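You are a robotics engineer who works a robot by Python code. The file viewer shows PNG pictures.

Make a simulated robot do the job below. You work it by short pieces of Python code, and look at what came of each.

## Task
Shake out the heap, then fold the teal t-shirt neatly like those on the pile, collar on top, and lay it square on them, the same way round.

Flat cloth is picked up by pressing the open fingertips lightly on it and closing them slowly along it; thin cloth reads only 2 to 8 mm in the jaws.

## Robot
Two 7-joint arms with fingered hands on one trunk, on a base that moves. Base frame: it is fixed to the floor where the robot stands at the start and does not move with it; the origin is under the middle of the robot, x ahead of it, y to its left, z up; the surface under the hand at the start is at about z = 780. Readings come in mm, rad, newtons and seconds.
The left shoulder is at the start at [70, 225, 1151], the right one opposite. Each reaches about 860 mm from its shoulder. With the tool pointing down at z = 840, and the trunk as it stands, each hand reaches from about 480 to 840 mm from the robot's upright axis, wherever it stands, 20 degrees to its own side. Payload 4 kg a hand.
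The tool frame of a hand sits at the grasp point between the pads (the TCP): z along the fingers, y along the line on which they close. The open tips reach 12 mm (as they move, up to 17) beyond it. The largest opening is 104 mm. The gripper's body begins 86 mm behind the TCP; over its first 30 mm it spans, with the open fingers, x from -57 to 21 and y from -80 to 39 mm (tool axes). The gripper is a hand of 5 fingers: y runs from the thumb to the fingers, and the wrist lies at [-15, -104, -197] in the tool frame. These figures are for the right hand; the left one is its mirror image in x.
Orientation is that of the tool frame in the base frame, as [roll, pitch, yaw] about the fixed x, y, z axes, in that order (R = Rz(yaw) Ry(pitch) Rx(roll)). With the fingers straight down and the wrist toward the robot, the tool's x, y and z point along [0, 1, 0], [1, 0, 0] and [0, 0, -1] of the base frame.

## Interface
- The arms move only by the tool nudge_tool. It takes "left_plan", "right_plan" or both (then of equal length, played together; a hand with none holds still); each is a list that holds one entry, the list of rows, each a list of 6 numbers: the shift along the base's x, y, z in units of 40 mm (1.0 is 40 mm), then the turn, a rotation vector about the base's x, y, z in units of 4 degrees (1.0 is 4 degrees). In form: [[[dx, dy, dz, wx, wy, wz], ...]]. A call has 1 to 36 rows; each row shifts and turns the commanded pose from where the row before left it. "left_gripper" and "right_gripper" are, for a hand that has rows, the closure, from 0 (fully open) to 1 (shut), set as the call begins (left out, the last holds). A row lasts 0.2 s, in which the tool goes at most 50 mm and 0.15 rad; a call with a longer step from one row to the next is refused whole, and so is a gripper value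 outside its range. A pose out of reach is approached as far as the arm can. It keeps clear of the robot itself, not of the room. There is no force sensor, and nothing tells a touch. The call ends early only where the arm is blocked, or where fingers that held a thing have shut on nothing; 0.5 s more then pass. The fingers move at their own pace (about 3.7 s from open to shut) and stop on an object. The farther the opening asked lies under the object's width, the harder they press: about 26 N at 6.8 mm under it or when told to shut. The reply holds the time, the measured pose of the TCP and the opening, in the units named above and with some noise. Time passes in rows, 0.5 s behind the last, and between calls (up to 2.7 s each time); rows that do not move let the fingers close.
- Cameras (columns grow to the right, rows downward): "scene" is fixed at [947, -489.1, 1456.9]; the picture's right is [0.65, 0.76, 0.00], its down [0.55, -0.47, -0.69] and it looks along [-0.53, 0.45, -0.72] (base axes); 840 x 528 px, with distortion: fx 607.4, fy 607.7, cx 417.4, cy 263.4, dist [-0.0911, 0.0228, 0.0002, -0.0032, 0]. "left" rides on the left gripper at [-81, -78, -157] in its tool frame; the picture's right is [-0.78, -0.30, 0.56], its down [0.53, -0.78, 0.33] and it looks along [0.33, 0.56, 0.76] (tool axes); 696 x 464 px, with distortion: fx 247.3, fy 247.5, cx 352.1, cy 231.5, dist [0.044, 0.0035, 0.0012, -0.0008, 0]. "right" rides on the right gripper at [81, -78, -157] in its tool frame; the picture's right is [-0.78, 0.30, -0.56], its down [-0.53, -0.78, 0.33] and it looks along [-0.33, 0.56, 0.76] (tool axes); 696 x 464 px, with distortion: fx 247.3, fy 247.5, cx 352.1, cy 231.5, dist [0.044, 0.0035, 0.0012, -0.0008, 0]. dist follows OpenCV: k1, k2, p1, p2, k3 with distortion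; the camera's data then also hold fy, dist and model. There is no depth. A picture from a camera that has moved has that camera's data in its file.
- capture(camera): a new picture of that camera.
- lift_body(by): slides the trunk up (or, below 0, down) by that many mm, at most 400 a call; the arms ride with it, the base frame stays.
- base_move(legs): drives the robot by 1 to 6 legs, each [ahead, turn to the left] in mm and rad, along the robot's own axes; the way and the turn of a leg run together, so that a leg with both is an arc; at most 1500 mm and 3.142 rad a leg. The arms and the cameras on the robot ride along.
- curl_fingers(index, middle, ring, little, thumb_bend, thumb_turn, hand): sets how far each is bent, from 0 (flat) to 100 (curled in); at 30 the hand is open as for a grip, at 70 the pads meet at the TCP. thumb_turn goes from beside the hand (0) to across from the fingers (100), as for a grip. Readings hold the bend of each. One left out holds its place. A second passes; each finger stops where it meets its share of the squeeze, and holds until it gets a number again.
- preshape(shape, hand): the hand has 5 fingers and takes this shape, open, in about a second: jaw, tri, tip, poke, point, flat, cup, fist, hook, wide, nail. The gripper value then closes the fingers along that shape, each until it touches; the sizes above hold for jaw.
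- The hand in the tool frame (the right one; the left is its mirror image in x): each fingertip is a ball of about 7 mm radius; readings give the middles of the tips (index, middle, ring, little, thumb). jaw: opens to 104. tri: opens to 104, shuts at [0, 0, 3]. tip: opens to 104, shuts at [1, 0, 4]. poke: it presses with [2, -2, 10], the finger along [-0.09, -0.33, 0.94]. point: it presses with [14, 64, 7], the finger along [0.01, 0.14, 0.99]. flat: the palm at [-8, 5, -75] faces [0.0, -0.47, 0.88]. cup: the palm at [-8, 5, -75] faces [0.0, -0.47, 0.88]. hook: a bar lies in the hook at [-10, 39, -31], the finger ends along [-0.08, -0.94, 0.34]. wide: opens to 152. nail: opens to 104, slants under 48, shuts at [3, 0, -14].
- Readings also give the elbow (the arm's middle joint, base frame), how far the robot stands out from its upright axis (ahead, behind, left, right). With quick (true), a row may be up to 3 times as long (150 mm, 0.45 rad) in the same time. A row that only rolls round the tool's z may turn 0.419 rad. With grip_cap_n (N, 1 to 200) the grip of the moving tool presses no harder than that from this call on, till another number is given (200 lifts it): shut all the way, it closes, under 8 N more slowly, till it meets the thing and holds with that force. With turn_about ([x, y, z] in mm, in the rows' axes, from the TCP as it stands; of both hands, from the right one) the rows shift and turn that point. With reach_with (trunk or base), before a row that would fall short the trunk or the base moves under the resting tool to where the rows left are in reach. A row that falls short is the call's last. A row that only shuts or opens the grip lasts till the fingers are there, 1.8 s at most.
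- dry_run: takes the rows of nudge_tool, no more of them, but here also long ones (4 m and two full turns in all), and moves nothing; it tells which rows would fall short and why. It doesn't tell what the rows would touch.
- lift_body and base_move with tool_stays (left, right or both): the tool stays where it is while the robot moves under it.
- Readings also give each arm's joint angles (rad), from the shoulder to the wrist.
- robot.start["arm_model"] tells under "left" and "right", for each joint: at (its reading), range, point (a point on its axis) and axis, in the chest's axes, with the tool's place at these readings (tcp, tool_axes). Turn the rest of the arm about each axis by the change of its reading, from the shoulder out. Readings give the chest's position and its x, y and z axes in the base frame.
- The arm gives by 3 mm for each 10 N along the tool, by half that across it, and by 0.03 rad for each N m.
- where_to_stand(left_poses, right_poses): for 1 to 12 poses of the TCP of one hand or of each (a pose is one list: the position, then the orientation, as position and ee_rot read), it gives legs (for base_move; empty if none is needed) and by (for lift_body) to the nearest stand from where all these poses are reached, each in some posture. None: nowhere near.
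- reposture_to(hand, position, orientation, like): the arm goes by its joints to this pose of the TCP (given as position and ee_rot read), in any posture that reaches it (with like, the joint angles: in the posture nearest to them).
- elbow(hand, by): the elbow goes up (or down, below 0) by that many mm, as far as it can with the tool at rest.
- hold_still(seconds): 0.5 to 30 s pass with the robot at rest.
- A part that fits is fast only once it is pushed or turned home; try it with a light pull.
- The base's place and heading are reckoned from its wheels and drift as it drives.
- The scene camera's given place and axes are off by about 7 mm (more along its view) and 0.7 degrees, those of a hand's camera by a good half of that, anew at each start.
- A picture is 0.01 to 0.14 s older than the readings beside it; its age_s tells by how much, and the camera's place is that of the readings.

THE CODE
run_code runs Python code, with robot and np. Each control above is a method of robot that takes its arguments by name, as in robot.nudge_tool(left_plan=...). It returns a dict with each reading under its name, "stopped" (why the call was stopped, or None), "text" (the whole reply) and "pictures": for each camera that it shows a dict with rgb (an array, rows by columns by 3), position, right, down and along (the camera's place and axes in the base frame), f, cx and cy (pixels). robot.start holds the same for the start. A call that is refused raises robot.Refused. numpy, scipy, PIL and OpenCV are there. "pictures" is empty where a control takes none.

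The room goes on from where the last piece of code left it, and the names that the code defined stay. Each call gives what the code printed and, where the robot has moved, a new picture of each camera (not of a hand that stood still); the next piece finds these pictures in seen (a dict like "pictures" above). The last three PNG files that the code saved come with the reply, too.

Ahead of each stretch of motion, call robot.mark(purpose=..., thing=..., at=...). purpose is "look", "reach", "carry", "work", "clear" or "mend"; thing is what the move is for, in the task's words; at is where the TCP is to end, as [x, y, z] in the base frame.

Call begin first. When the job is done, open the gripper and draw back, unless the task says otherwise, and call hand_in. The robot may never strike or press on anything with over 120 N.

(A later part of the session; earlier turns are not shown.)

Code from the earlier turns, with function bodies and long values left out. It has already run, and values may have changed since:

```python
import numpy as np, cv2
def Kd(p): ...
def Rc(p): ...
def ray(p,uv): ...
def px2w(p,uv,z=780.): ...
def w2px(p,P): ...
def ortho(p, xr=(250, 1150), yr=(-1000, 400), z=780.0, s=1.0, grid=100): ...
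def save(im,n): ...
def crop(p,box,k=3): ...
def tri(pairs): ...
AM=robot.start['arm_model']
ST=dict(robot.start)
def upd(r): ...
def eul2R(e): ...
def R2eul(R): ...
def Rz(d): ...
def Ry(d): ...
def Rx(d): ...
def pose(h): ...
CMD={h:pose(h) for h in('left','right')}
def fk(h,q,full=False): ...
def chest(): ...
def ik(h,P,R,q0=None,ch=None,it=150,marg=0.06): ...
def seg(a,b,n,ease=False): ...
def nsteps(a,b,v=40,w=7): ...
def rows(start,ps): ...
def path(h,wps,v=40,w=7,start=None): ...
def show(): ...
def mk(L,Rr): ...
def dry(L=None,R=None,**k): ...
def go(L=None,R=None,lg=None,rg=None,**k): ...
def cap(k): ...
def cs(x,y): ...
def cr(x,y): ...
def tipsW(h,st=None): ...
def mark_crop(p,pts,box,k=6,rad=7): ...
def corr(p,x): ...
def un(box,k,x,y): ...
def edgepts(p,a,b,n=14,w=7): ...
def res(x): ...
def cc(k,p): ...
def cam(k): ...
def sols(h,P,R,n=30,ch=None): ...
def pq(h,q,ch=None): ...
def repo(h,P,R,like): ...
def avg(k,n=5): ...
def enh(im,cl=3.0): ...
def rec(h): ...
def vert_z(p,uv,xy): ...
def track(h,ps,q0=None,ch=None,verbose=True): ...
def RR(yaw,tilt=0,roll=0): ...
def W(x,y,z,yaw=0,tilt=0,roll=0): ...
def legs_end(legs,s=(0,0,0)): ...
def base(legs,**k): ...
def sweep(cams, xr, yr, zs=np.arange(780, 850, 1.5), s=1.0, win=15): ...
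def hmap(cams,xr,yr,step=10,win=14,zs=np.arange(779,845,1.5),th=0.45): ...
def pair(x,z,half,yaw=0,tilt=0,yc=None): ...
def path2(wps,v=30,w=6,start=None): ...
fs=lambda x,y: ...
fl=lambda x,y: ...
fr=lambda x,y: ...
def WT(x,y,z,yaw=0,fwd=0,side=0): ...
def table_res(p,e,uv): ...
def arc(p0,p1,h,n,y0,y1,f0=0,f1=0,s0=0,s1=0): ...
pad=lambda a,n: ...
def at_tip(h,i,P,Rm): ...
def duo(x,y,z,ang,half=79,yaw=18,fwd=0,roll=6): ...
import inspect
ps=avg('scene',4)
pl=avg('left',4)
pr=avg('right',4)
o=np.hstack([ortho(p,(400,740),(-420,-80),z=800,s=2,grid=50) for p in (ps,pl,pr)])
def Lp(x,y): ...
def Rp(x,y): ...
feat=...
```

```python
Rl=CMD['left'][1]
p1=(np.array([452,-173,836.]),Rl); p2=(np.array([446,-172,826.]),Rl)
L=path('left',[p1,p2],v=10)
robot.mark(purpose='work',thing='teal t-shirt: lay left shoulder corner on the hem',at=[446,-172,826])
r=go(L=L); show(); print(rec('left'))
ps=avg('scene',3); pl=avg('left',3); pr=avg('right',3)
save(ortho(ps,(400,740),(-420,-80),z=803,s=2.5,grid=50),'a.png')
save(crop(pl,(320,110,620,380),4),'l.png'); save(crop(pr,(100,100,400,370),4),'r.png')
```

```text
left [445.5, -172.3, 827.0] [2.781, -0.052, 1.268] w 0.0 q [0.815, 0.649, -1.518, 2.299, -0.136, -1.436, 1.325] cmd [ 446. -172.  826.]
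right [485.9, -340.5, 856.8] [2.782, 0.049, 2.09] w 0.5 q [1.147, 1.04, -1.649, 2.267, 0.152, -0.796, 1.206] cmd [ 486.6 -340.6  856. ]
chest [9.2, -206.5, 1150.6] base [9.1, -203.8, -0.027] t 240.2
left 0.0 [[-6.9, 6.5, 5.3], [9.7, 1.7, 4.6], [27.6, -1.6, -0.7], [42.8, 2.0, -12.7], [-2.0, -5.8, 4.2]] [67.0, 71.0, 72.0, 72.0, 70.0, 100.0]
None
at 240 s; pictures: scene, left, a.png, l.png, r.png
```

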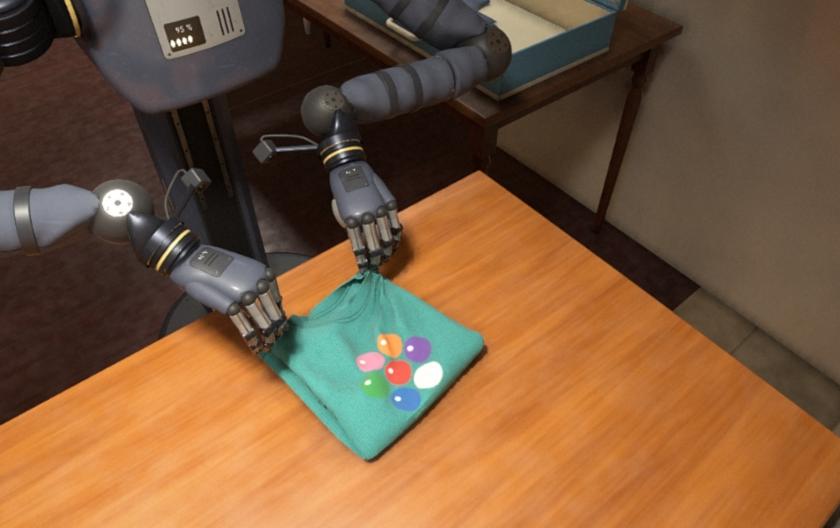

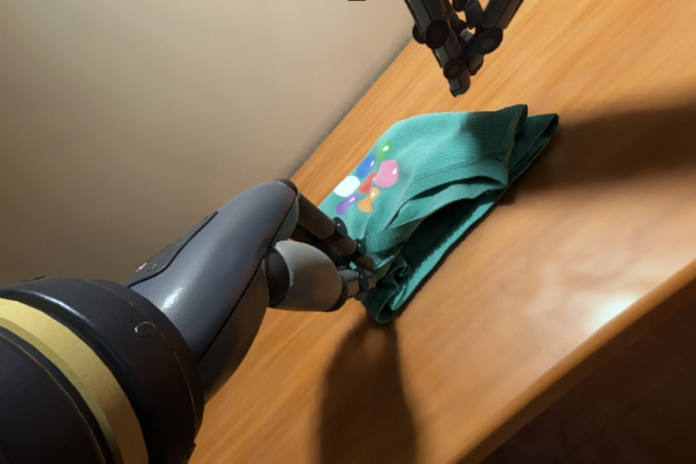

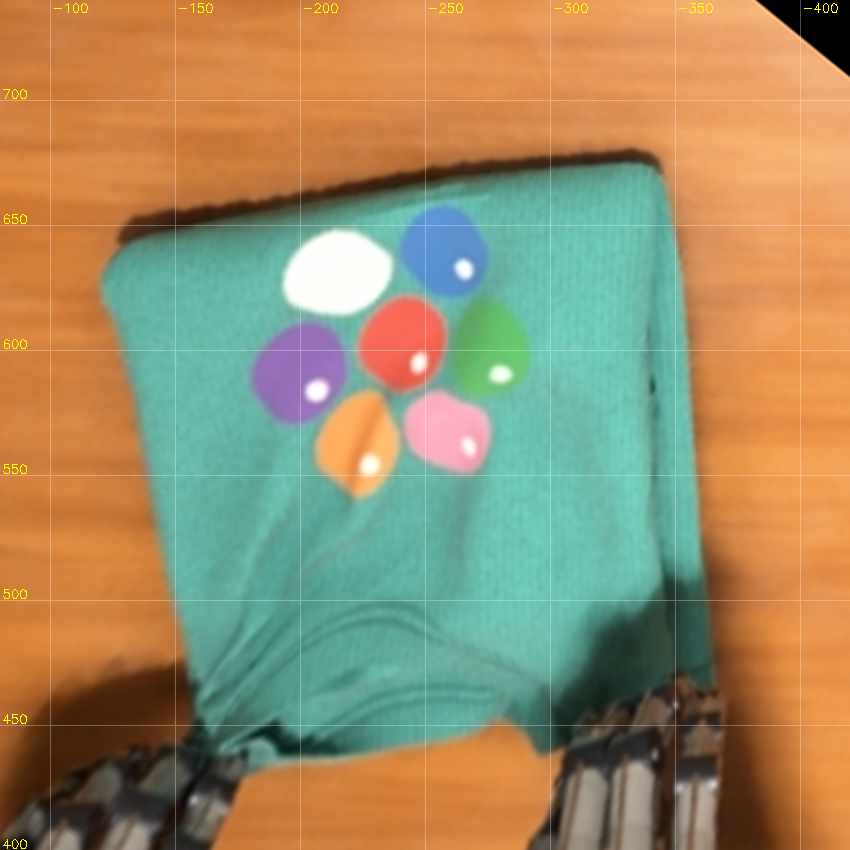

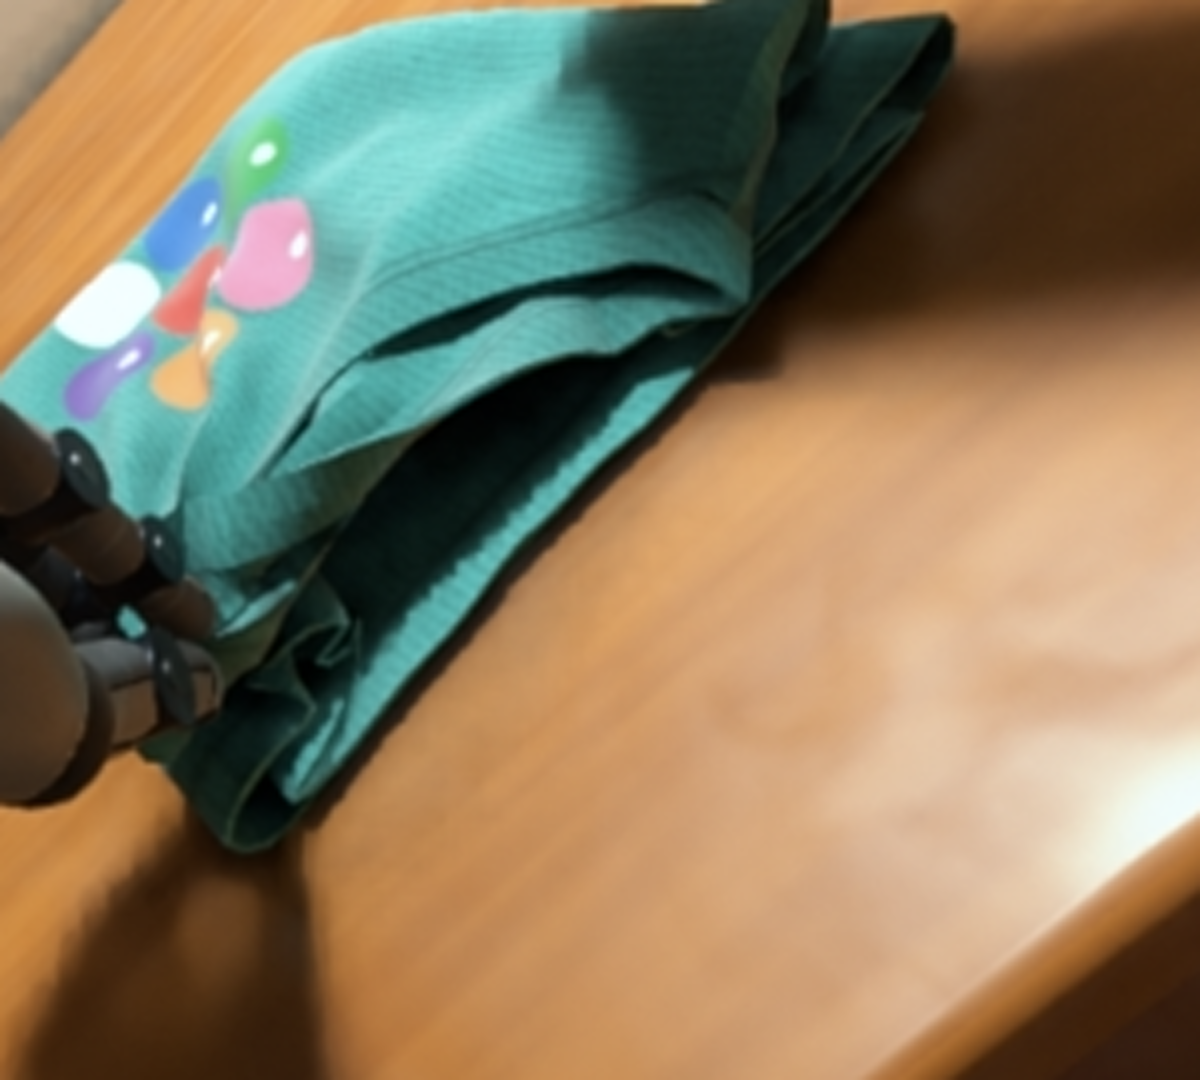

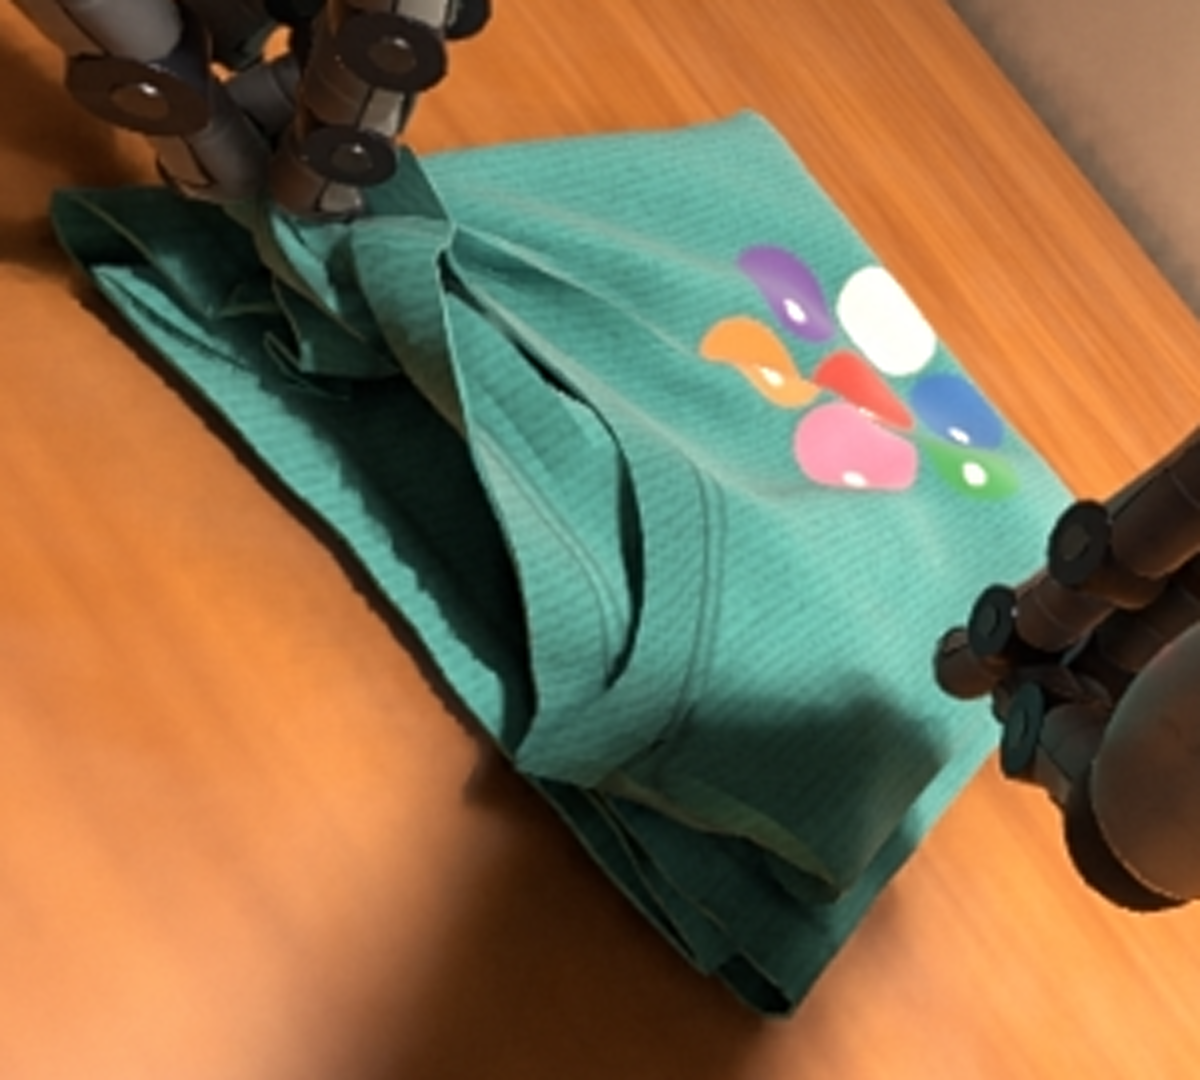

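```python
Rl=CMD['left'][1]; P=CMD['left'][0]
ty=Rl[:,1].copy(); ty[2]=0; ty/=np.linalg.norm(ty)
L=seg(CMD['left'],(P-ty*16+np.array([0,0,2]),Rl),6)
L+=seg(L[-1],(P-ty*34+np.array([0,6,14]),Rl),3)
L+=seg(L[-1],WT(440,-125,885,-45,12,-6),5)
R=pad([CMD['right']],6)+seg(CMD['right'],WT(470,-395,885,55,12,6),8)
d=robot.dry_run(**mk(L,R)); print(d['text'][:200])
robot.mark(purpose='clear',thing='teal t-shirt: let go of the shoulder corner',at=[440,-125,885])
r=go(L,R,lg=0.62,rg=0.62); show()
ps=avg('scene',3); pl=avg('left',3); pr=avg('right',3)
for n,p in (('a',ps),('b',pl),('c',pr)):
    save(ortho(p,(390,730),(-420,-80),z=803,s=2.5,grid=50),n+'.png')
```

```text
every row is in reach
left fingertips at the last pose, as now bent (base frame): [[440.0, -136.0, 882.0], [449.0, -120.0, 882.0], [457.0, -105.0, 887.0], [468.0, -94.0, 901.0], [435.0, -123.0, 880.0]
left [439.3, -125.0, 885.5] [2.919, -0.07, 0.808] w 39.4 q [1.159, 1.007, -1.52, 2.391, 0.527, -0.918, 0.867] cmd [ 440. -125.  885.]
right [469.2, -394.9, 885.9] [2.934, 0.111, 2.509] w 39.8 q [1.696, 1.206, -2.054, 2.185, 1.14, -0.405, 0.169] cmd [ 470. -395.  885.]
chest [9.3, -206.4, 1152.4] base [9.0, -203.8, -0.027] t 243.6
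at 244 s; pictures: scene, right, left, a.png, b.png, c.png
```

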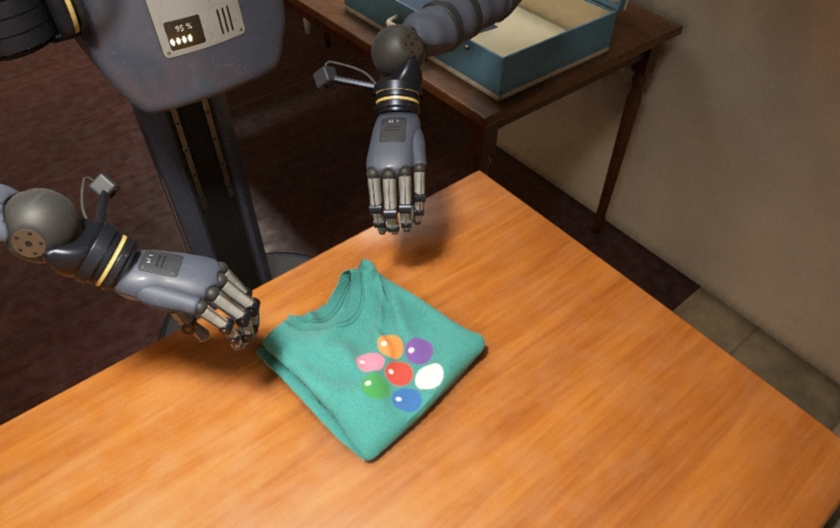

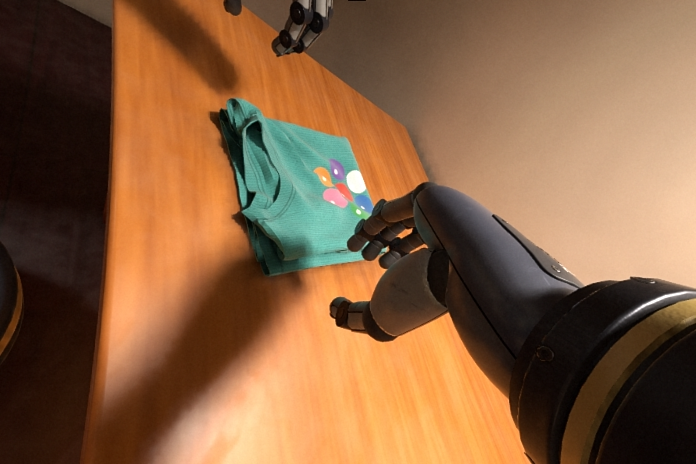

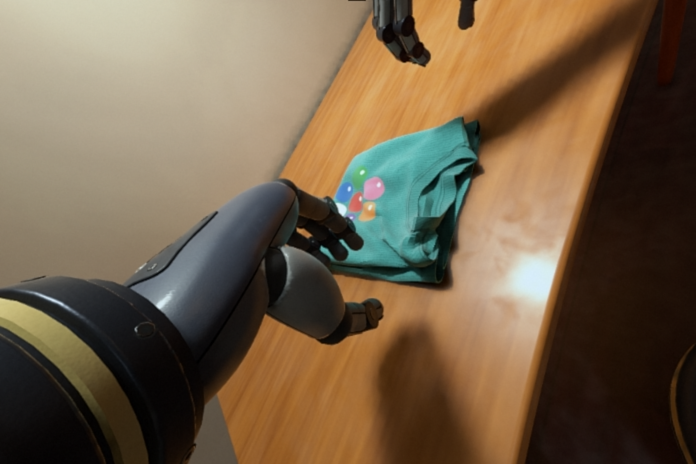

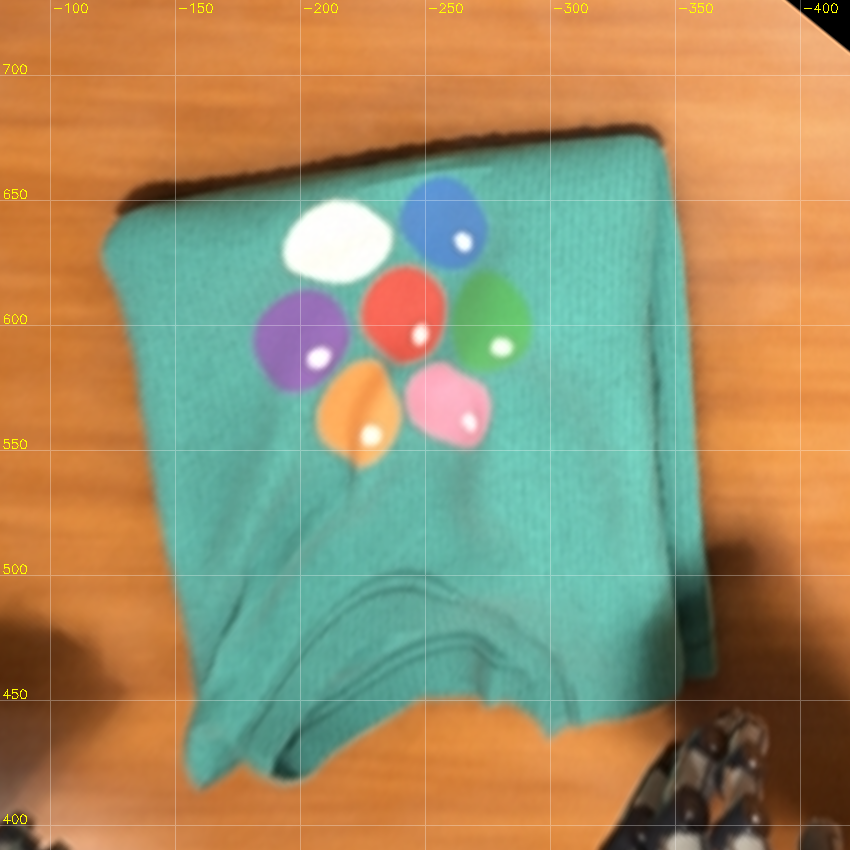

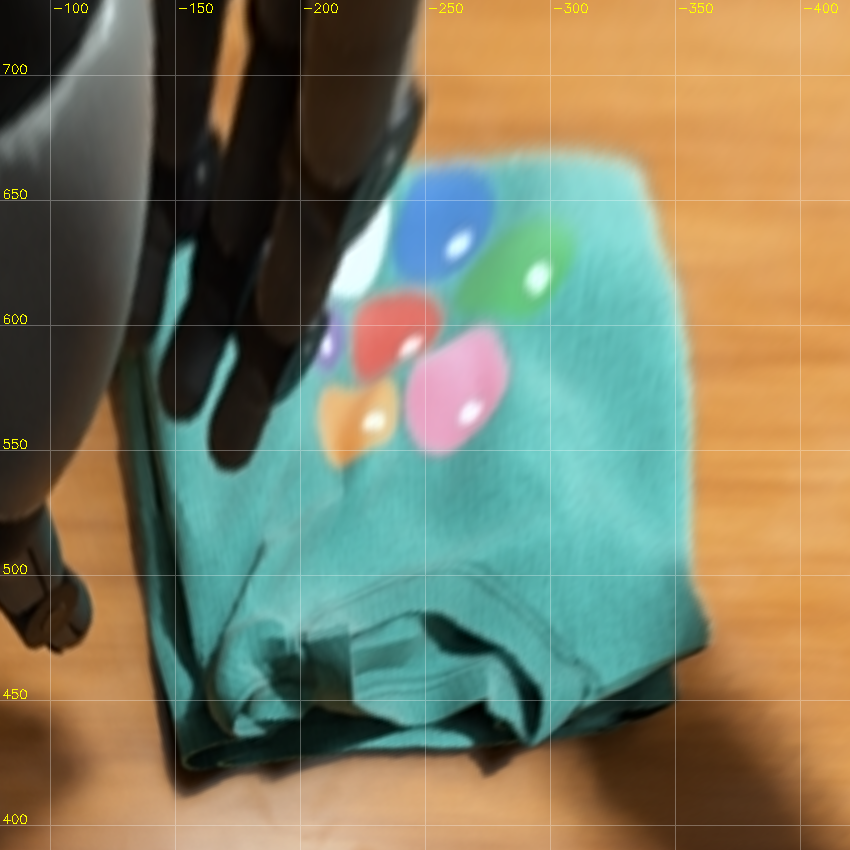

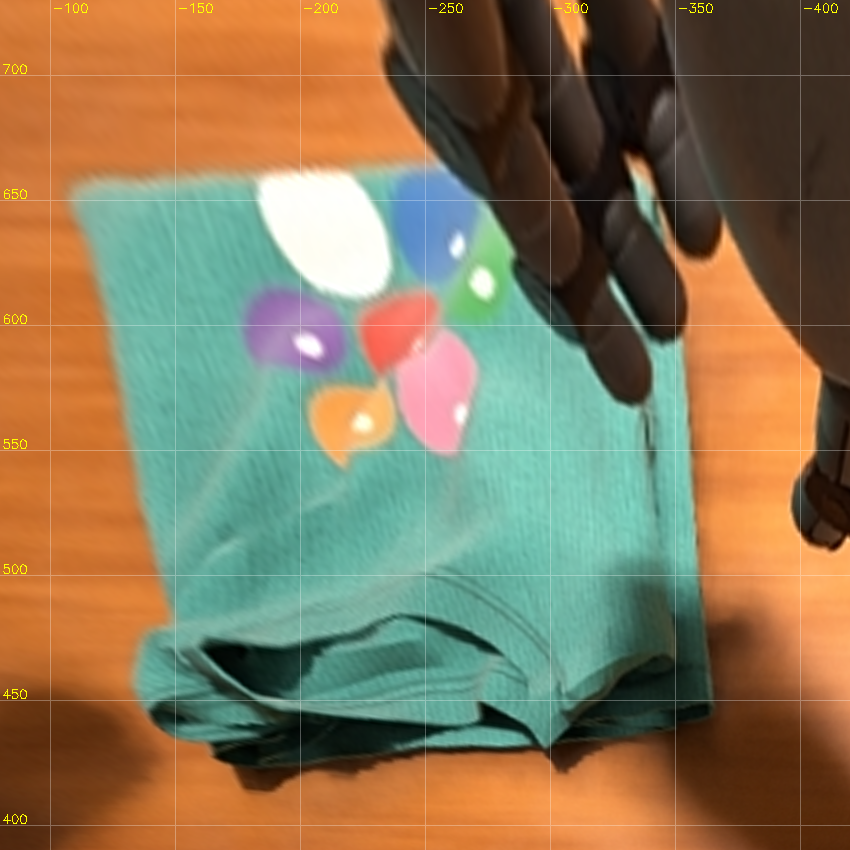

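```python
save(crop(pl,(320,105,500,295),6),'l.png'); save(crop(pr,(205,85,395,285),6),'r.png'); save(crop(ps,(240,240,500,470),4),'s.png')
H,Q=hmap([ps,pl,pr],(420,680),(-370,-120),step=10,zs=np.arange(779,850,1.5))
```

```text
-120 -130 -140 -150 -160 -170 -180 -190 -200 -210 -220 -230 -240 -250 -260 -270 -280 -290 -300 -310 -320 -330 -340 -350 -360 -370
680    .   46    .   14    .   50   59   60    .   70   68    .    .    .    .   24   24    .   24    .   58   20   20    .   29    .
670    .   12    .    .    .    .   68    .    .   42   42    .    .   62    .   24   12    .    .    .    .   20   20    .    .    .
660    .    .    .   28    .    .    .    .    .    .    .   56   56   24    .    .    .    .    .    .    .   18   20    .    .    0
650    .    .    .    .    .    .    .    .    .    .    .    .   26   26   -1   11    .    .    .    .    .   22   20   20    .    .
640    .   32    .    .   30    .    .    .    .    .    .   24    .   22   23    4    .    .    .    .    .    .   18   18   18    0
630   32   35    .    4    .    .    .    .    .    .   18   20   18   18   22   44    .    .    .    .    .   68    .    .    .    .
620    .    .    .    .    .    .    .    .    .   53   20   18   17   18   41    .    .    .    .    .    .    .    .   58    .    .
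610    .    .   48   50   50    .   28   26   23   20   20   20   18   20   22    .   20    .    .    .    .    .    .    .    0    .
600    .    .   41   41    .    4   32   30   28    .    .   20   20   59   60    .   36    .   11   58    .    .    .    .    .    2
590    .   36   40   40    6   22    .   34   34   26   64   18   20   70    .    .   35    .   59   58    .   35   35   23   23    .
580    .   35   35    .    6    .    .    .    .   50   70    .    .   70   29    .    .    .   58   12    .    .    .   24   24   23
570    .    .    .    .    .    .    .    .   28    .   24   24   24   24   24   26    .   32   58    .   53   54    .   24   24   32
560    .    .    .    .   65   46    .    .   34   50   26   26   26   23   24   26   59   35    .    .    6   59    .   24   24    .
550    .    .   30   29   41    .    .    5   32    .   26   26   28    .   24   26   62   35    .    6    6    .    .   23   23   23
540    .   32   30   30   35    .    .   10   64    .    .   26   20    .   26   30   32   34   60    .    .   36   36   23   23   23
530   32    .   30   30   35    .   12   35    .   41    .    .   18   17   20   26   35   35   62   62   34   36   35   23   23   23
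520    .    .   30   30   32    .    .    8    .    .    .    .    .   20   22   28    .   35   35    .    .   35   35   22   22   22
510   52    .   30   30   30    .   50    .    .   56    .   20   22   23   23   32   35   36   36    .   35   35   34   11   22   23
500    .    .   29   29   29   38   22   35   29   22   20   20   10    .    .   32   35   38    .    .   35   36   35    .    .    .
490   28   28   29   28   28   30   40    .   29   14    .   24   68   29   28   28   28   28   54    4   36   42    2    .    .    .
480    .   66   56   29   26    .   41   35   22    .    2   70   24   58    .   23   23   26   26    .   23   62   34    .    .    .
470    2   17    .    .   53   41   42   44    .   41    .    .   24    .    .   23   23   24   26   28   29   35   35    .    .    .
460   11   17    .    .    .    .   47    .    .    .    .    .   24   16   38    .   23   23    .   29   32   36    .    .    .    .
450    .    .    .    .    .   46    .    .    .    .    .   28   20   16   40    .   20    .   28    .   30   56    .    .    .    .
440    2    .    .    .    .   46    .   35   24    6   36   29   64    8    8   10   10    .   23   -1   -1   59   59    .    0    .
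430    2    4    .    .   47    .    .    .   11    5    0   -1   46   10   10   11   56    .    .   -1    4   60    .   -1   -1    .
420    2    4    .   35   -1    .    .    .   12   11   44    .   64   10   10   10   11   -1    5   34    5    0   -1   -1    0    2
at 244 s; pictures: l.png, r.png, s.png
```

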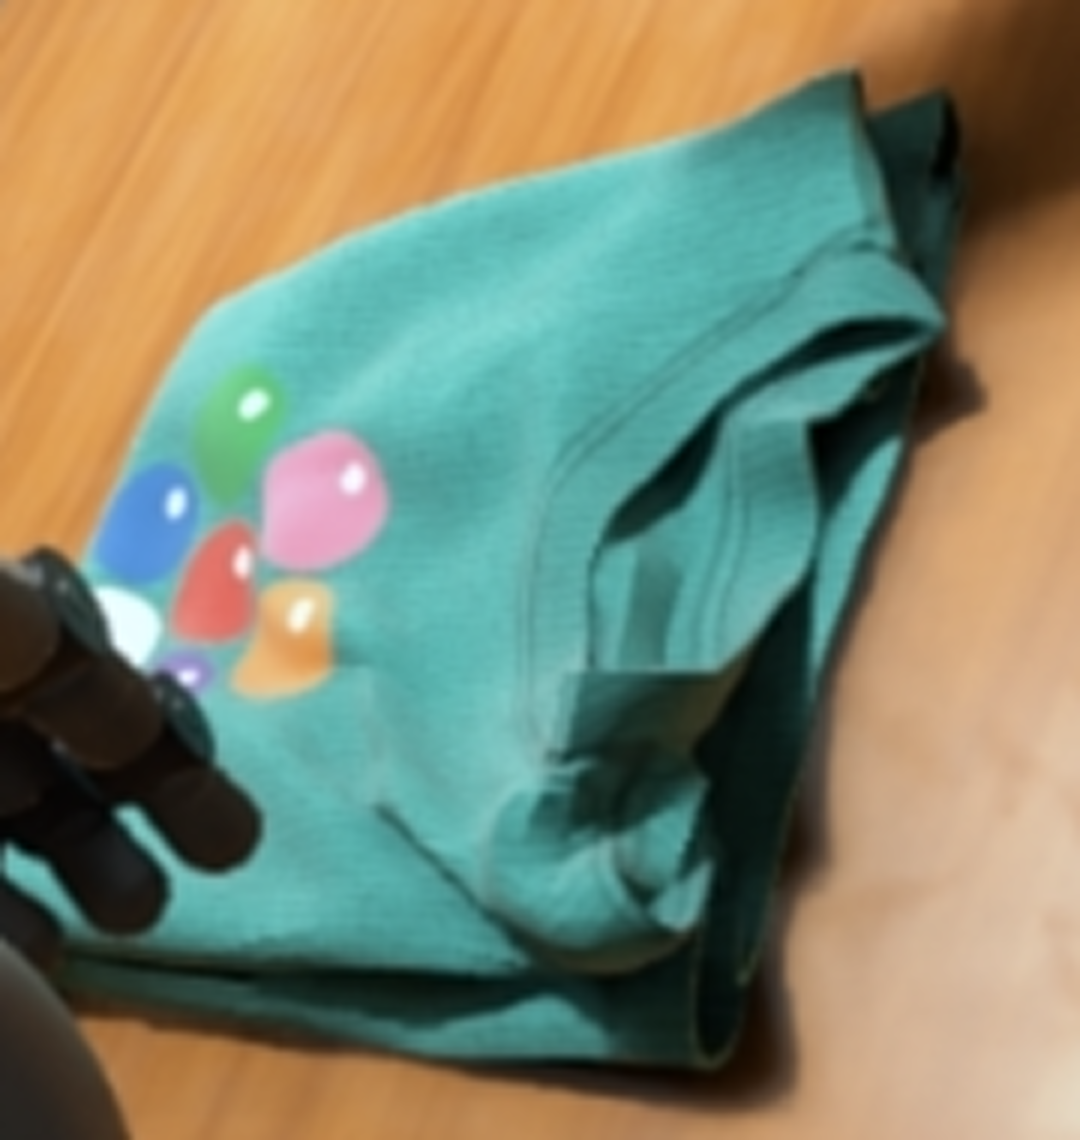

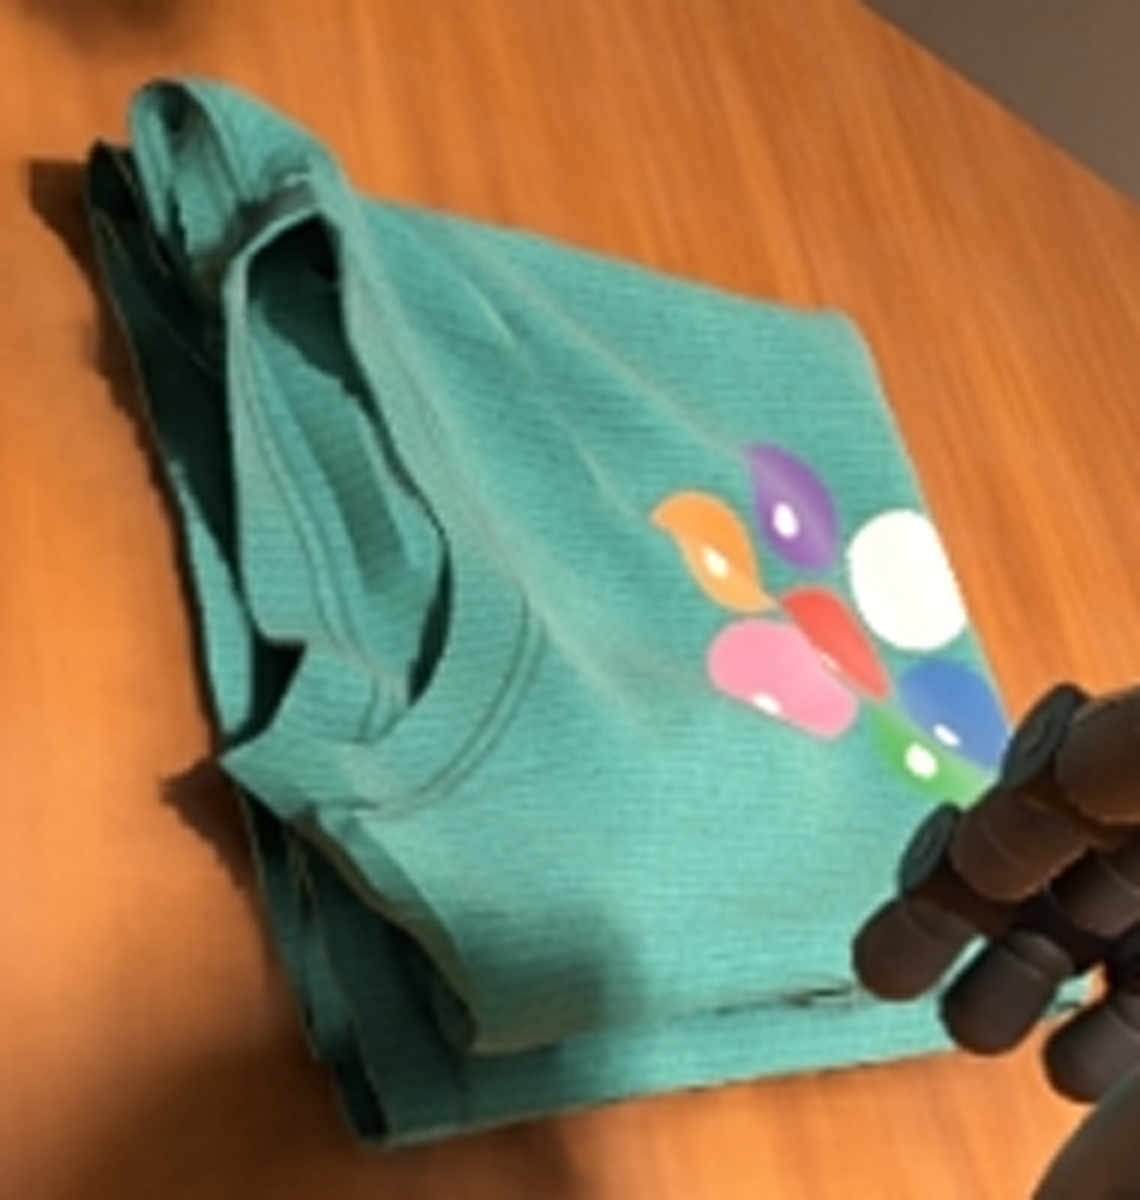

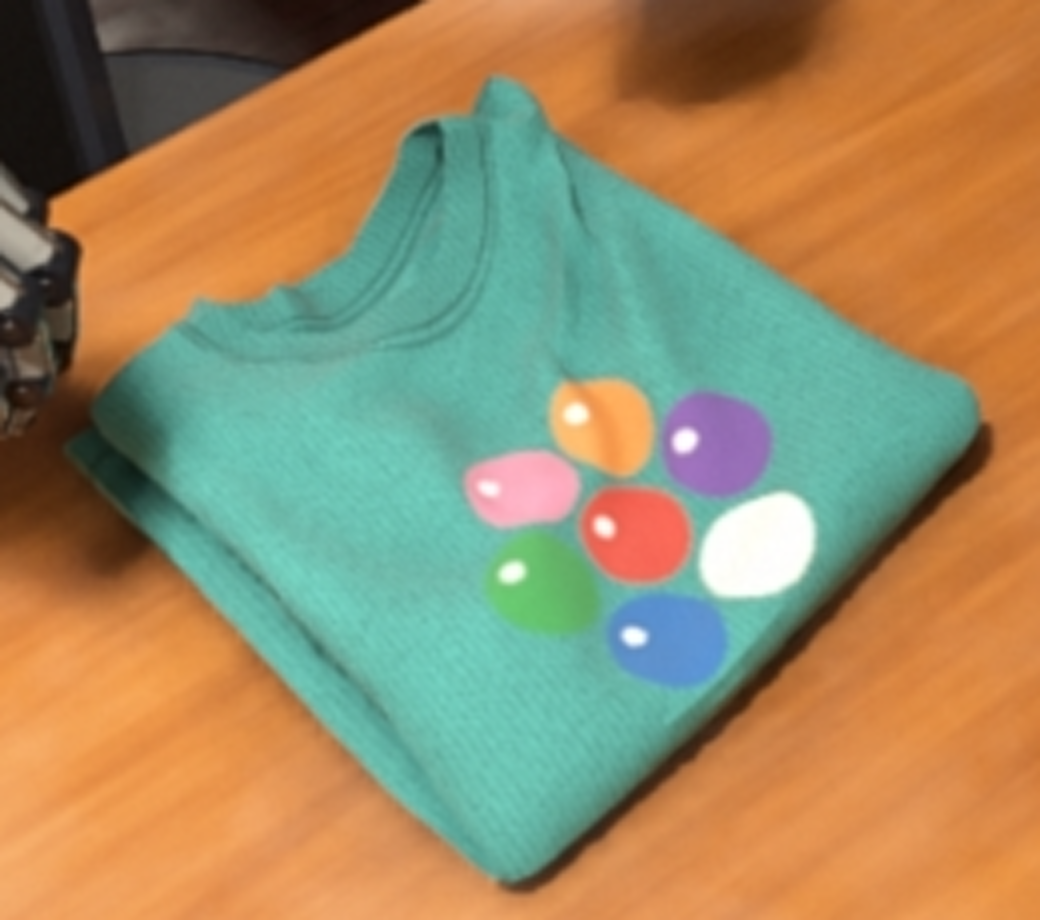

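```python
Lp=lambda x,y:(320+x/6,105+y/6); Rp=lambda x,y:(205+x/6,85+y/6); Sp=lambda x,y:(240+x/4,240+y/4)
F={'shL':[(pl,Lp(690,905)),(pr,Rp(150,92)),(ps,Sp(495,78))],
'neckL':[(pl,Lp(722,675)),(pr,Rp(232,275)),(ps,Sp(402,145))],
'neckL2':[(pl,Lp(575,675)),(pr,Rp(322,212)),(ps,Sp(440,120))],
'hemL':[(pl,Lp(715,1065)),(pr,Rp(98,148))],
'hemR':[(pl,Lp(950,100)),(pr,Rp(375,1140)),(ps,Sp(66,448))],
'shR':[(pl,Lp(855,75)),(pr,Rp(475,1040)),(ps,Sp(95,410))],
'neckR':[(pl,Lp(943,322)),(pr,Rp(222,762)),(ps,Sp(198,300))]}
for k,v in F.items():
    X,e=tri(v); print(k,np.round(X),e)
save(ortho(pr,(280,520),(-450,-50),z=783,s=2.5,grid=20),'c.png'); save(ortho(pl,(280,520),(-450,-50),z=783,s=2.5,grid=20),'b.png'); save(ortho(ps,(280,520),(-450,-50),z=783,s=2.5,grid=20),'a.png')
```

```text
shL [ 429. -170.  820.] [array([-3.7,  1.8]), array([-1. ,  0.5]), array([-1.9,  0. ])]
neckL [ 436. -211.  821.] [array([-1.6, -0.7]), array([-1.5,  1.5]), array([ 0.5, -0.9])]
neckL2 [ 449. -202.  837.] [array([ 0.7, -0.8]), array([-0.1, -0. ]), array([ 0.7, -0. ])]
hemL [ 431. -155.  792.] [array([-1.4, -0.5]), array([-1.2,  0. ])]
hemR [ 454. -361.  791.] [array([ 1.3, -1.2]), array([0.5, 0.5]), array([ 1.5, -0.1])]
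shR [ 463. -351.  812.] [array([ 1. , -1.1]), array([ 0.2, -0.1]), array([1. , 0.3])]
neckR [ 434. -297.  799.] [array([ 0.5, -0.5]), array([0.2, 0.8]), array([ 0.8, -0.4])]
at 244 s; pictures: c.png, b.png, a.png
```

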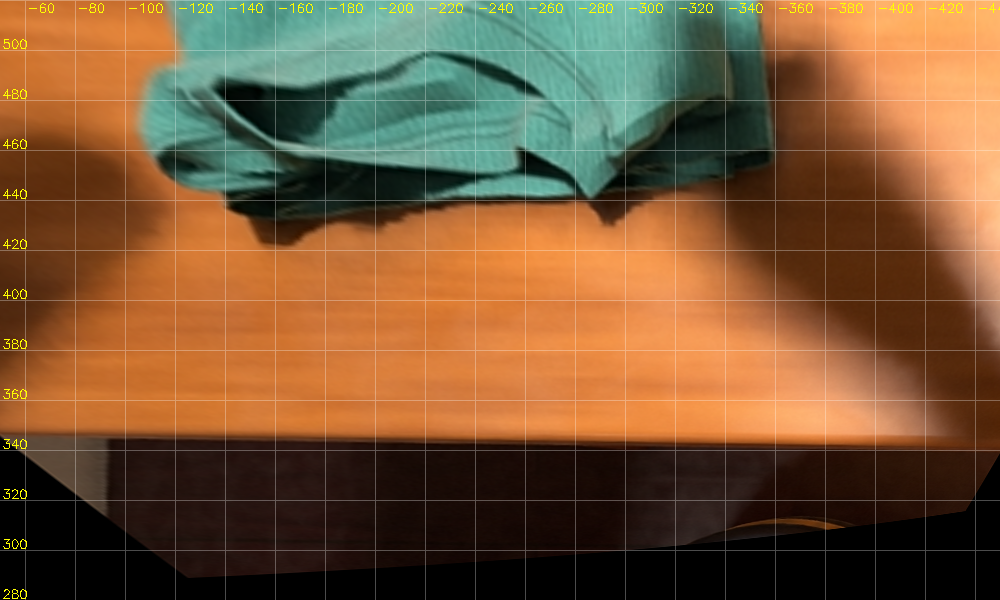

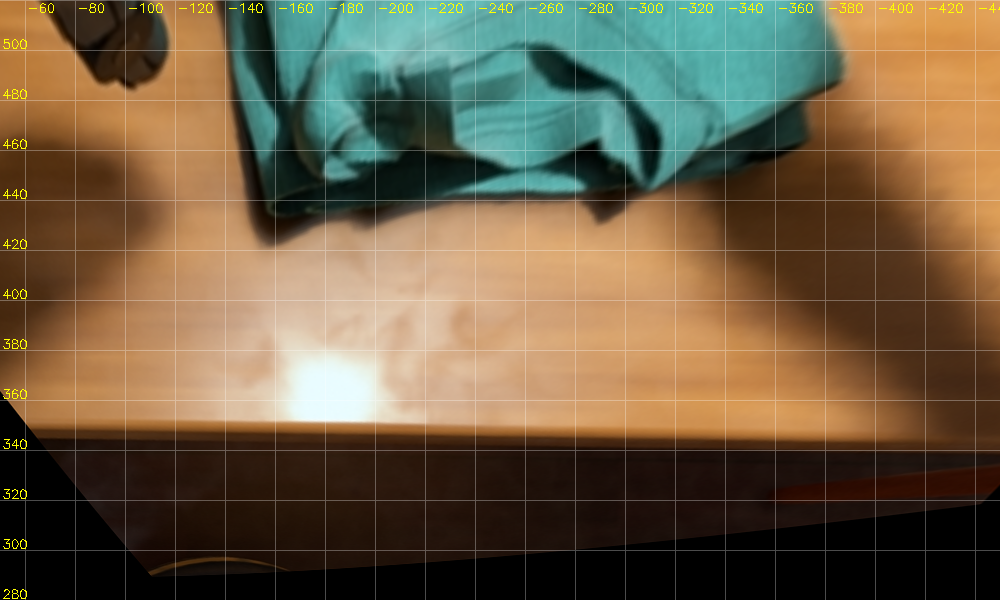

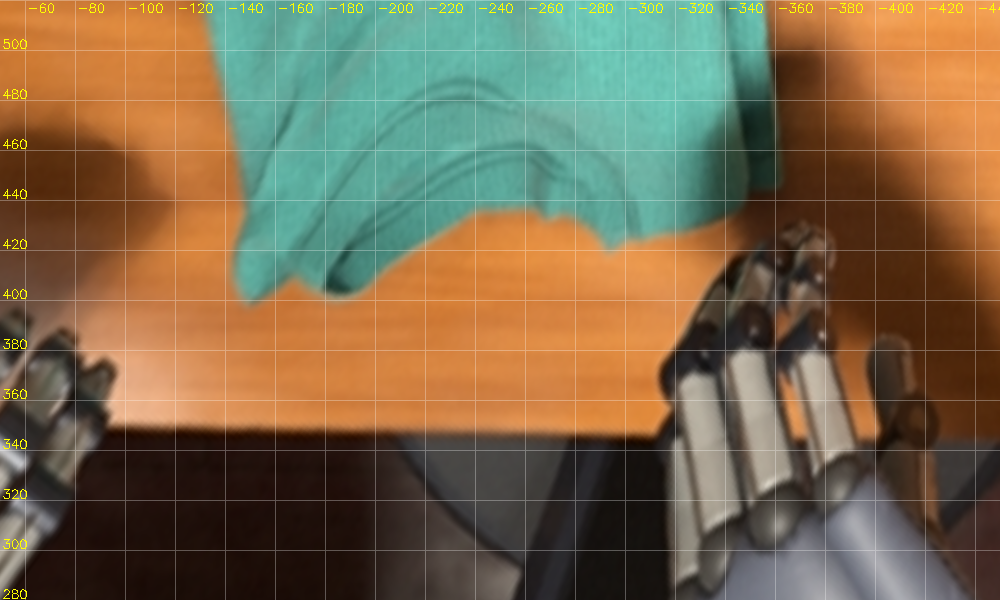

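```python
print(np.round(AM['left']['range'],2))
im=ps['rgb'].copy(); im=np.clip((im/255.)**0.55*255,0,255).astype(np.uint8)
th=np.linspace(0,2*np.pi,60)
for bx,col in ((9,(0,255,0)),(-135,(255,255,0))):
    uv=w2px(ps,np.c_[bx+275*np.cos(th),-204+275*np.sin(th),np.zeros(60)])
    for u in uv: cv2.circle(im,(int(u[0]),int(u[1])),1,col,-1)
save(im,'s.png')
for n,p in (('l',pl),('r',pr)):
    save(np.clip((p['rgb']/255.)**0.5*255,0,255).astype(np.uint8),n+'.png')
print({k:v for k,v in ST.items() if 'stand' in k or 'out' in k})
print(np.round(ST['left_fingertips'],1)); print(np.round(ST['right_fingertips'],1))
```

```text
[[-1.15  2.97]
 [-0.4   2.57]
 [-2.57  2.57]
 [ 0.03  2.51]
 [-2.86  2.86]
 [-2.01  2.01]
 [-3.    3.  ]]
{'stands out': [520.0, 270.0, 560.0, 600.0], "right joints allow a turn about the tool's z of": [0.0, 0.0], "left joints allow a turn about the tool's z of": [4.189, -1.92]}
[[ -5.4  27.    4.1]
 [ 11.6  26.9   4.3]
 [ 27.9  27.2   0.4]
 [ 43.2  29.8 -12.2]
 [  0.3 -27.8   2.3]]
[[  6.2  25.2   4. ]
 [-11.2  26.7   4.3]
 [-27.1  26.6   1. ]
 [-41.9  28.6 -12.1]
 [  0.1 -28.3   3. ]]
at 244 s; pictures: s.png, l.png, r.png
```

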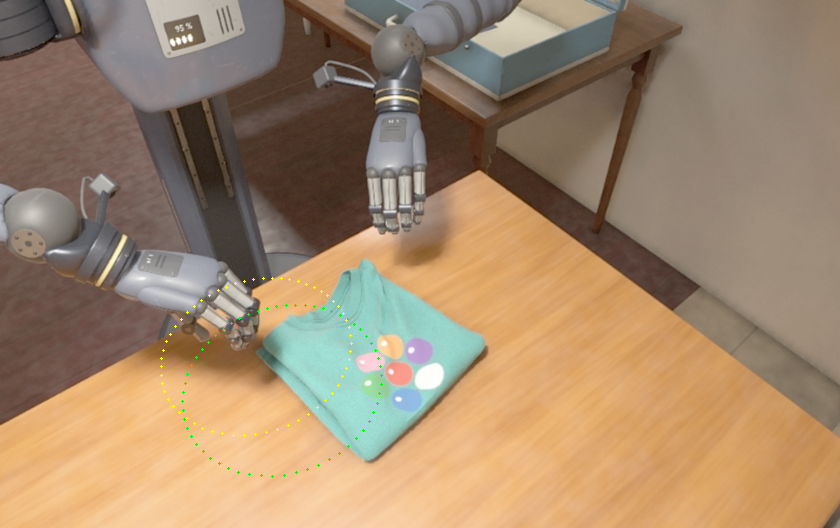

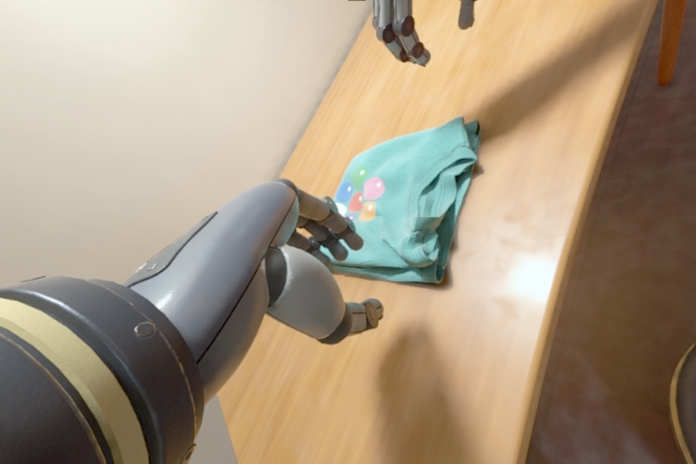

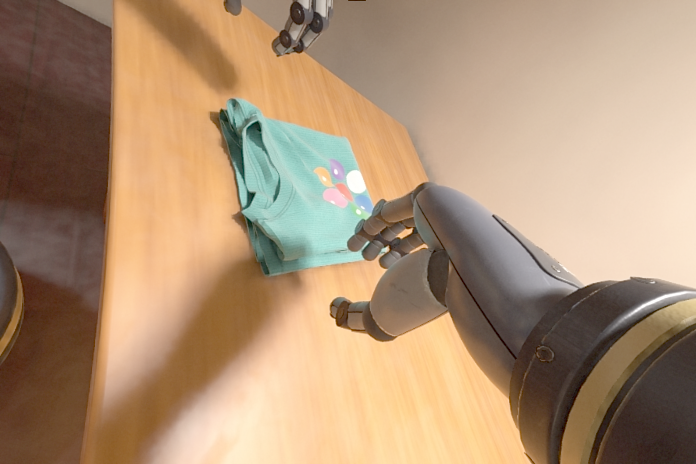

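```python
def FP(h,P,yaw,tilt,half):
    # pose that puts the index/middle fingertip middle at P; half = half distance between ball centres
    Rm=RR(yaw,tilt); return (np.array(P,float)-Rm@np.array([0,half,4.]),Rm)
cp,cr=chest()
for back in (130,160,190):
    ch=(cp+np.array([-back,4,0]),cr)
    print('back',back)
    for h,s,ys in (('left',-1,(-183,-183)),('right',1,(-328,-330))):
        x0=466 if h=='left' else 488
        wp=[FP(h,(x0+10,ys[0],850),6+s*27,5,33),FP(h,(x0,ys[0],800),6+s*27,5,33),FP(h,(375,ys[1],800),s*27,5,33),FP(h,(352,ys[1],800),s*20,45,33),FP(h,(352,ys[1],800),s*20,45,10),FP(h,(450,ys[1],1050),s*22,25,10)]
        q=None;a=CMD[h]
        for b in wp:
            o=track(h,seg(a,b,4),q0=q,ch=ch); q=o[-1][0]; a=b
```

```text
back 130
3 [ 445. -171.  851.] 0 0 [ 1.1   0.56 -1.35  1.83  0.59 -1.18  0.98] marg 0.68 j 4 elbow [ 210.  182. 1026.]
3 [ 435. -171.  801.] 0 0 [ 0.96  0.55 -1.32  1.8   0.47 -1.13  0.97] marg 0.71 j 4 elbow [191. 178. 989.]
3 [ 345. -168.  801.] 0 0 [ 0.83  0.65 -1.31  2.1   0.37 -1.22  0.97] marg 0.41 j 4 elbow [154. 207. 970.]
3 [ 327. -174.  779.] 0 0 [ 0.17  0.63 -1.15  2.03 -1.03 -0.86  1.52] marg 0.48 j 4 elbow [  4. 202. 880.]
3 [ 343. -180.  796.] 0 0 [ 0.13  0.57 -1.04  2.05 -0.94 -0.79  1.39] marg 0.46 j 4 elbow [ -3. 188. 870.]
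3 [ 440. -179. 1049.] 0 0 [ 1.05  0.49 -0.86  2.12  0.48 -1.46  0.8 ] marg 0.39 j 4 elbow [ 214.  164. 1014.]
3 [ 470. -346.  851.] 0 0 [ 1.23  0.79 -1.45  1.72  1.01 -0.8   0.46] marg 0.79 j 4 elbow [ 182. -647. 1072.]
3 [ 460. -346.  801.] 0 0 [ 1.    0.76 -1.3   1.69  0.88 -0.8   0.41] marg 0.82 j 4 elbow [ 165. -641. 1022.]
3 [ 345. -345.  801.] 0 0 [ 0.75  0.91 -1.19  2.14  0.52 -1.    0.78] marg 0.37 j 4 elbow [ 102. -677.  999.]
3 [ 327. -339.  779.] 0 0 [-0.13  0.76 -0.72  2.07 -1.08 -0.48  1.59] marg 0.44 j 4 elbow [ -67. -645.  904.]
3 [ 343. -333.  796.] 0 0 [-0.07  0.75 -0.72  2.09 -0.93 -0.49  1.46] marg 0.42 j 4 elbow [ -54. -642.  901.]
3 [ 440. -334. 1049.] 0 0 [ 1.1   0.83 -0.9   2.15  0.73 -1.19  0.77] marg 0.36 j 4 elbow [ 164. -661. 1058.]
back 160
3 [ 445. -171.  851.] 0 0 [ 1.13  0.53 -1.34  1.72  0.64 -1.13  0.91] marg 0.79 j 4 elbow [ 188.  172. 1031.]
3 [ 435. -171.  801.] 0 0 [ 0.99  0.51 -1.3   1.69  0.51 -1.08  0.9 ] marg 0.82 j 4 elbow [170. 168. 993.]
3 [ 345. -168.  801.] 0 0 [ 0.86  0.63 -1.28  2.    0.43 -1.17  0.92] marg 0.51 j 4 elbow [133. 201. 974.]
3 [ 327. -174.  779.] 0 0 [ 0.2   0.6  -1.09  1.98 -0.97 -0.79  1.49] marg 0.54 j 4 elbow [-16. 193. 877.]
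3 [ 343. -180.  796.] 0 0 [ 0.18  0.55 -1.    1.99 -0.88 -0.74  1.36] marg 0.53 j 4 elbow [-18. 180. 868.]
3 [ 440. -179. 1049.] 0 0 [ 1.09  0.49 -0.89  2.01  0.51 -1.38  0.78] marg 0.5 j 4 elbow [ 189.  164. 1025.]
3 [ 470. -346.  851.] 0 0 [ 1.26  0.73 -1.47  1.59  1.09 -0.77  0.38] marg 0.92 j 4 elbow [ 167. -632. 1075.]
3 [ 460. -346.  801.] 0 0 [ 1.04  0.7  -1.3   1.57  0.96 -0.78  0.32] marg 0.95 j 4 elbow [ 150. -626. 1023.]
3 [ 345. -345.  801.] 0 0 [ 0.79  0.87 -1.19  2.04  0.58 -0.97  0.72] marg 0.47 j 4 elbow [  86. -668.  999.]
3 [ 327. -339.  779.] 0 0 [-0.09  0.69 -0.66  2.01 -0.95 -0.4   1.46] marg 0.5 j 4 elbow [ -88. -627.  889.]
3 [ 343. -333.  796.] 0 0 [-0.02  0.69 -0.68  2.02 -0.81 -0.43  1.35] marg 0.49 j 4 elbow [ -70. -627.  889.]
3 [ 440. -334. 1049.] 0 0 [ 1.14  0.8  -0.93  2.04  0.75 -1.13  0.72] marg 0.47 j 4 elbow [ 144. -652. 1062.]
back 190
3 [ 445. -171.  851.] 0 0 [ 1.16  0.49 -1.34  1.59  0.68 -1.07  0.84] marg 0.89 j 2 elbow [ 166.  160. 1035.]
3 [ 435. -171.  801.] 0 0 [ 1.01  0.47 -1.29  1.57  0.56 -1.03  0.83] marg 0.87 j 2 elbow [149. 155. 997.]
3 [ 345. -168.  801.] 0 0 [ 0.88  0.6  -1.26  1.9   0.48 -1.12  0.86] marg 0.61 j 4 elbow [112. 193. 978.]
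3 [ 327. -174.  779.] 0 0 [ 0.22  0.56 -1.02  1.91 -0.92 -0.72  1.46] marg 0.6 j 4 elbow [-37. 182. 873.]
3 [ 343. -180.  796.] 0 0 [ 0.23  0.51 -0.96  1.91 -0.82 -0.69  1.33] marg 0.6 j 4 elbow [-33. 170. 867.]
3 [ 440. -179. 1049.] 0 0 [ 1.13  0.48 -0.91  1.9   0.53 -1.3   0.75] marg 0.61 j 4 elbow [ 165.  161. 1035.]
3 [ 470. -346.  851.] 0 0 [ 1.28  0.66 -1.47  1.45  1.17 -0.75  0.27] marg 1.06 j 2 elbow [ 151. -614. 1076.]
3 [ 460. -346.  801.] 0 0 [ 1.07  0.64 -1.29  1.43  1.03 -0.76  0.22] marg 1.04 j 2 elbow [ 134. -608. 1024.]
3 [ 345. -345.  801.] 0 0 [ 0.84  0.82 -1.18  1.93  0.64 -0.95  0.65] marg 0.58 j 4 elbow [  71. -657.  999.]
3 [ 327. -339.  779.] 0 0 [-0.03  0.63 -0.61  1.94 -0.81 -0.34  1.32] marg 0.57 j 4 elbow [-103. -611.  878.]
3 [ 343. -333.  796.] 0 0 [ 0.05  0.64 -0.66  1.95 -0.69 -0.39  1.24] marg 0.56 j 4 elbow [ -82. -614.  881.]
3 [ 440. -334. 1049.] 0 0 [ 1.18  0.76 -0.97  1.93  0.77 -1.08  0.68] marg 0.59 j 4 elbow [ 126. -642. 1068.]
at 244 s; pictures: none, as the robot has not moved
```

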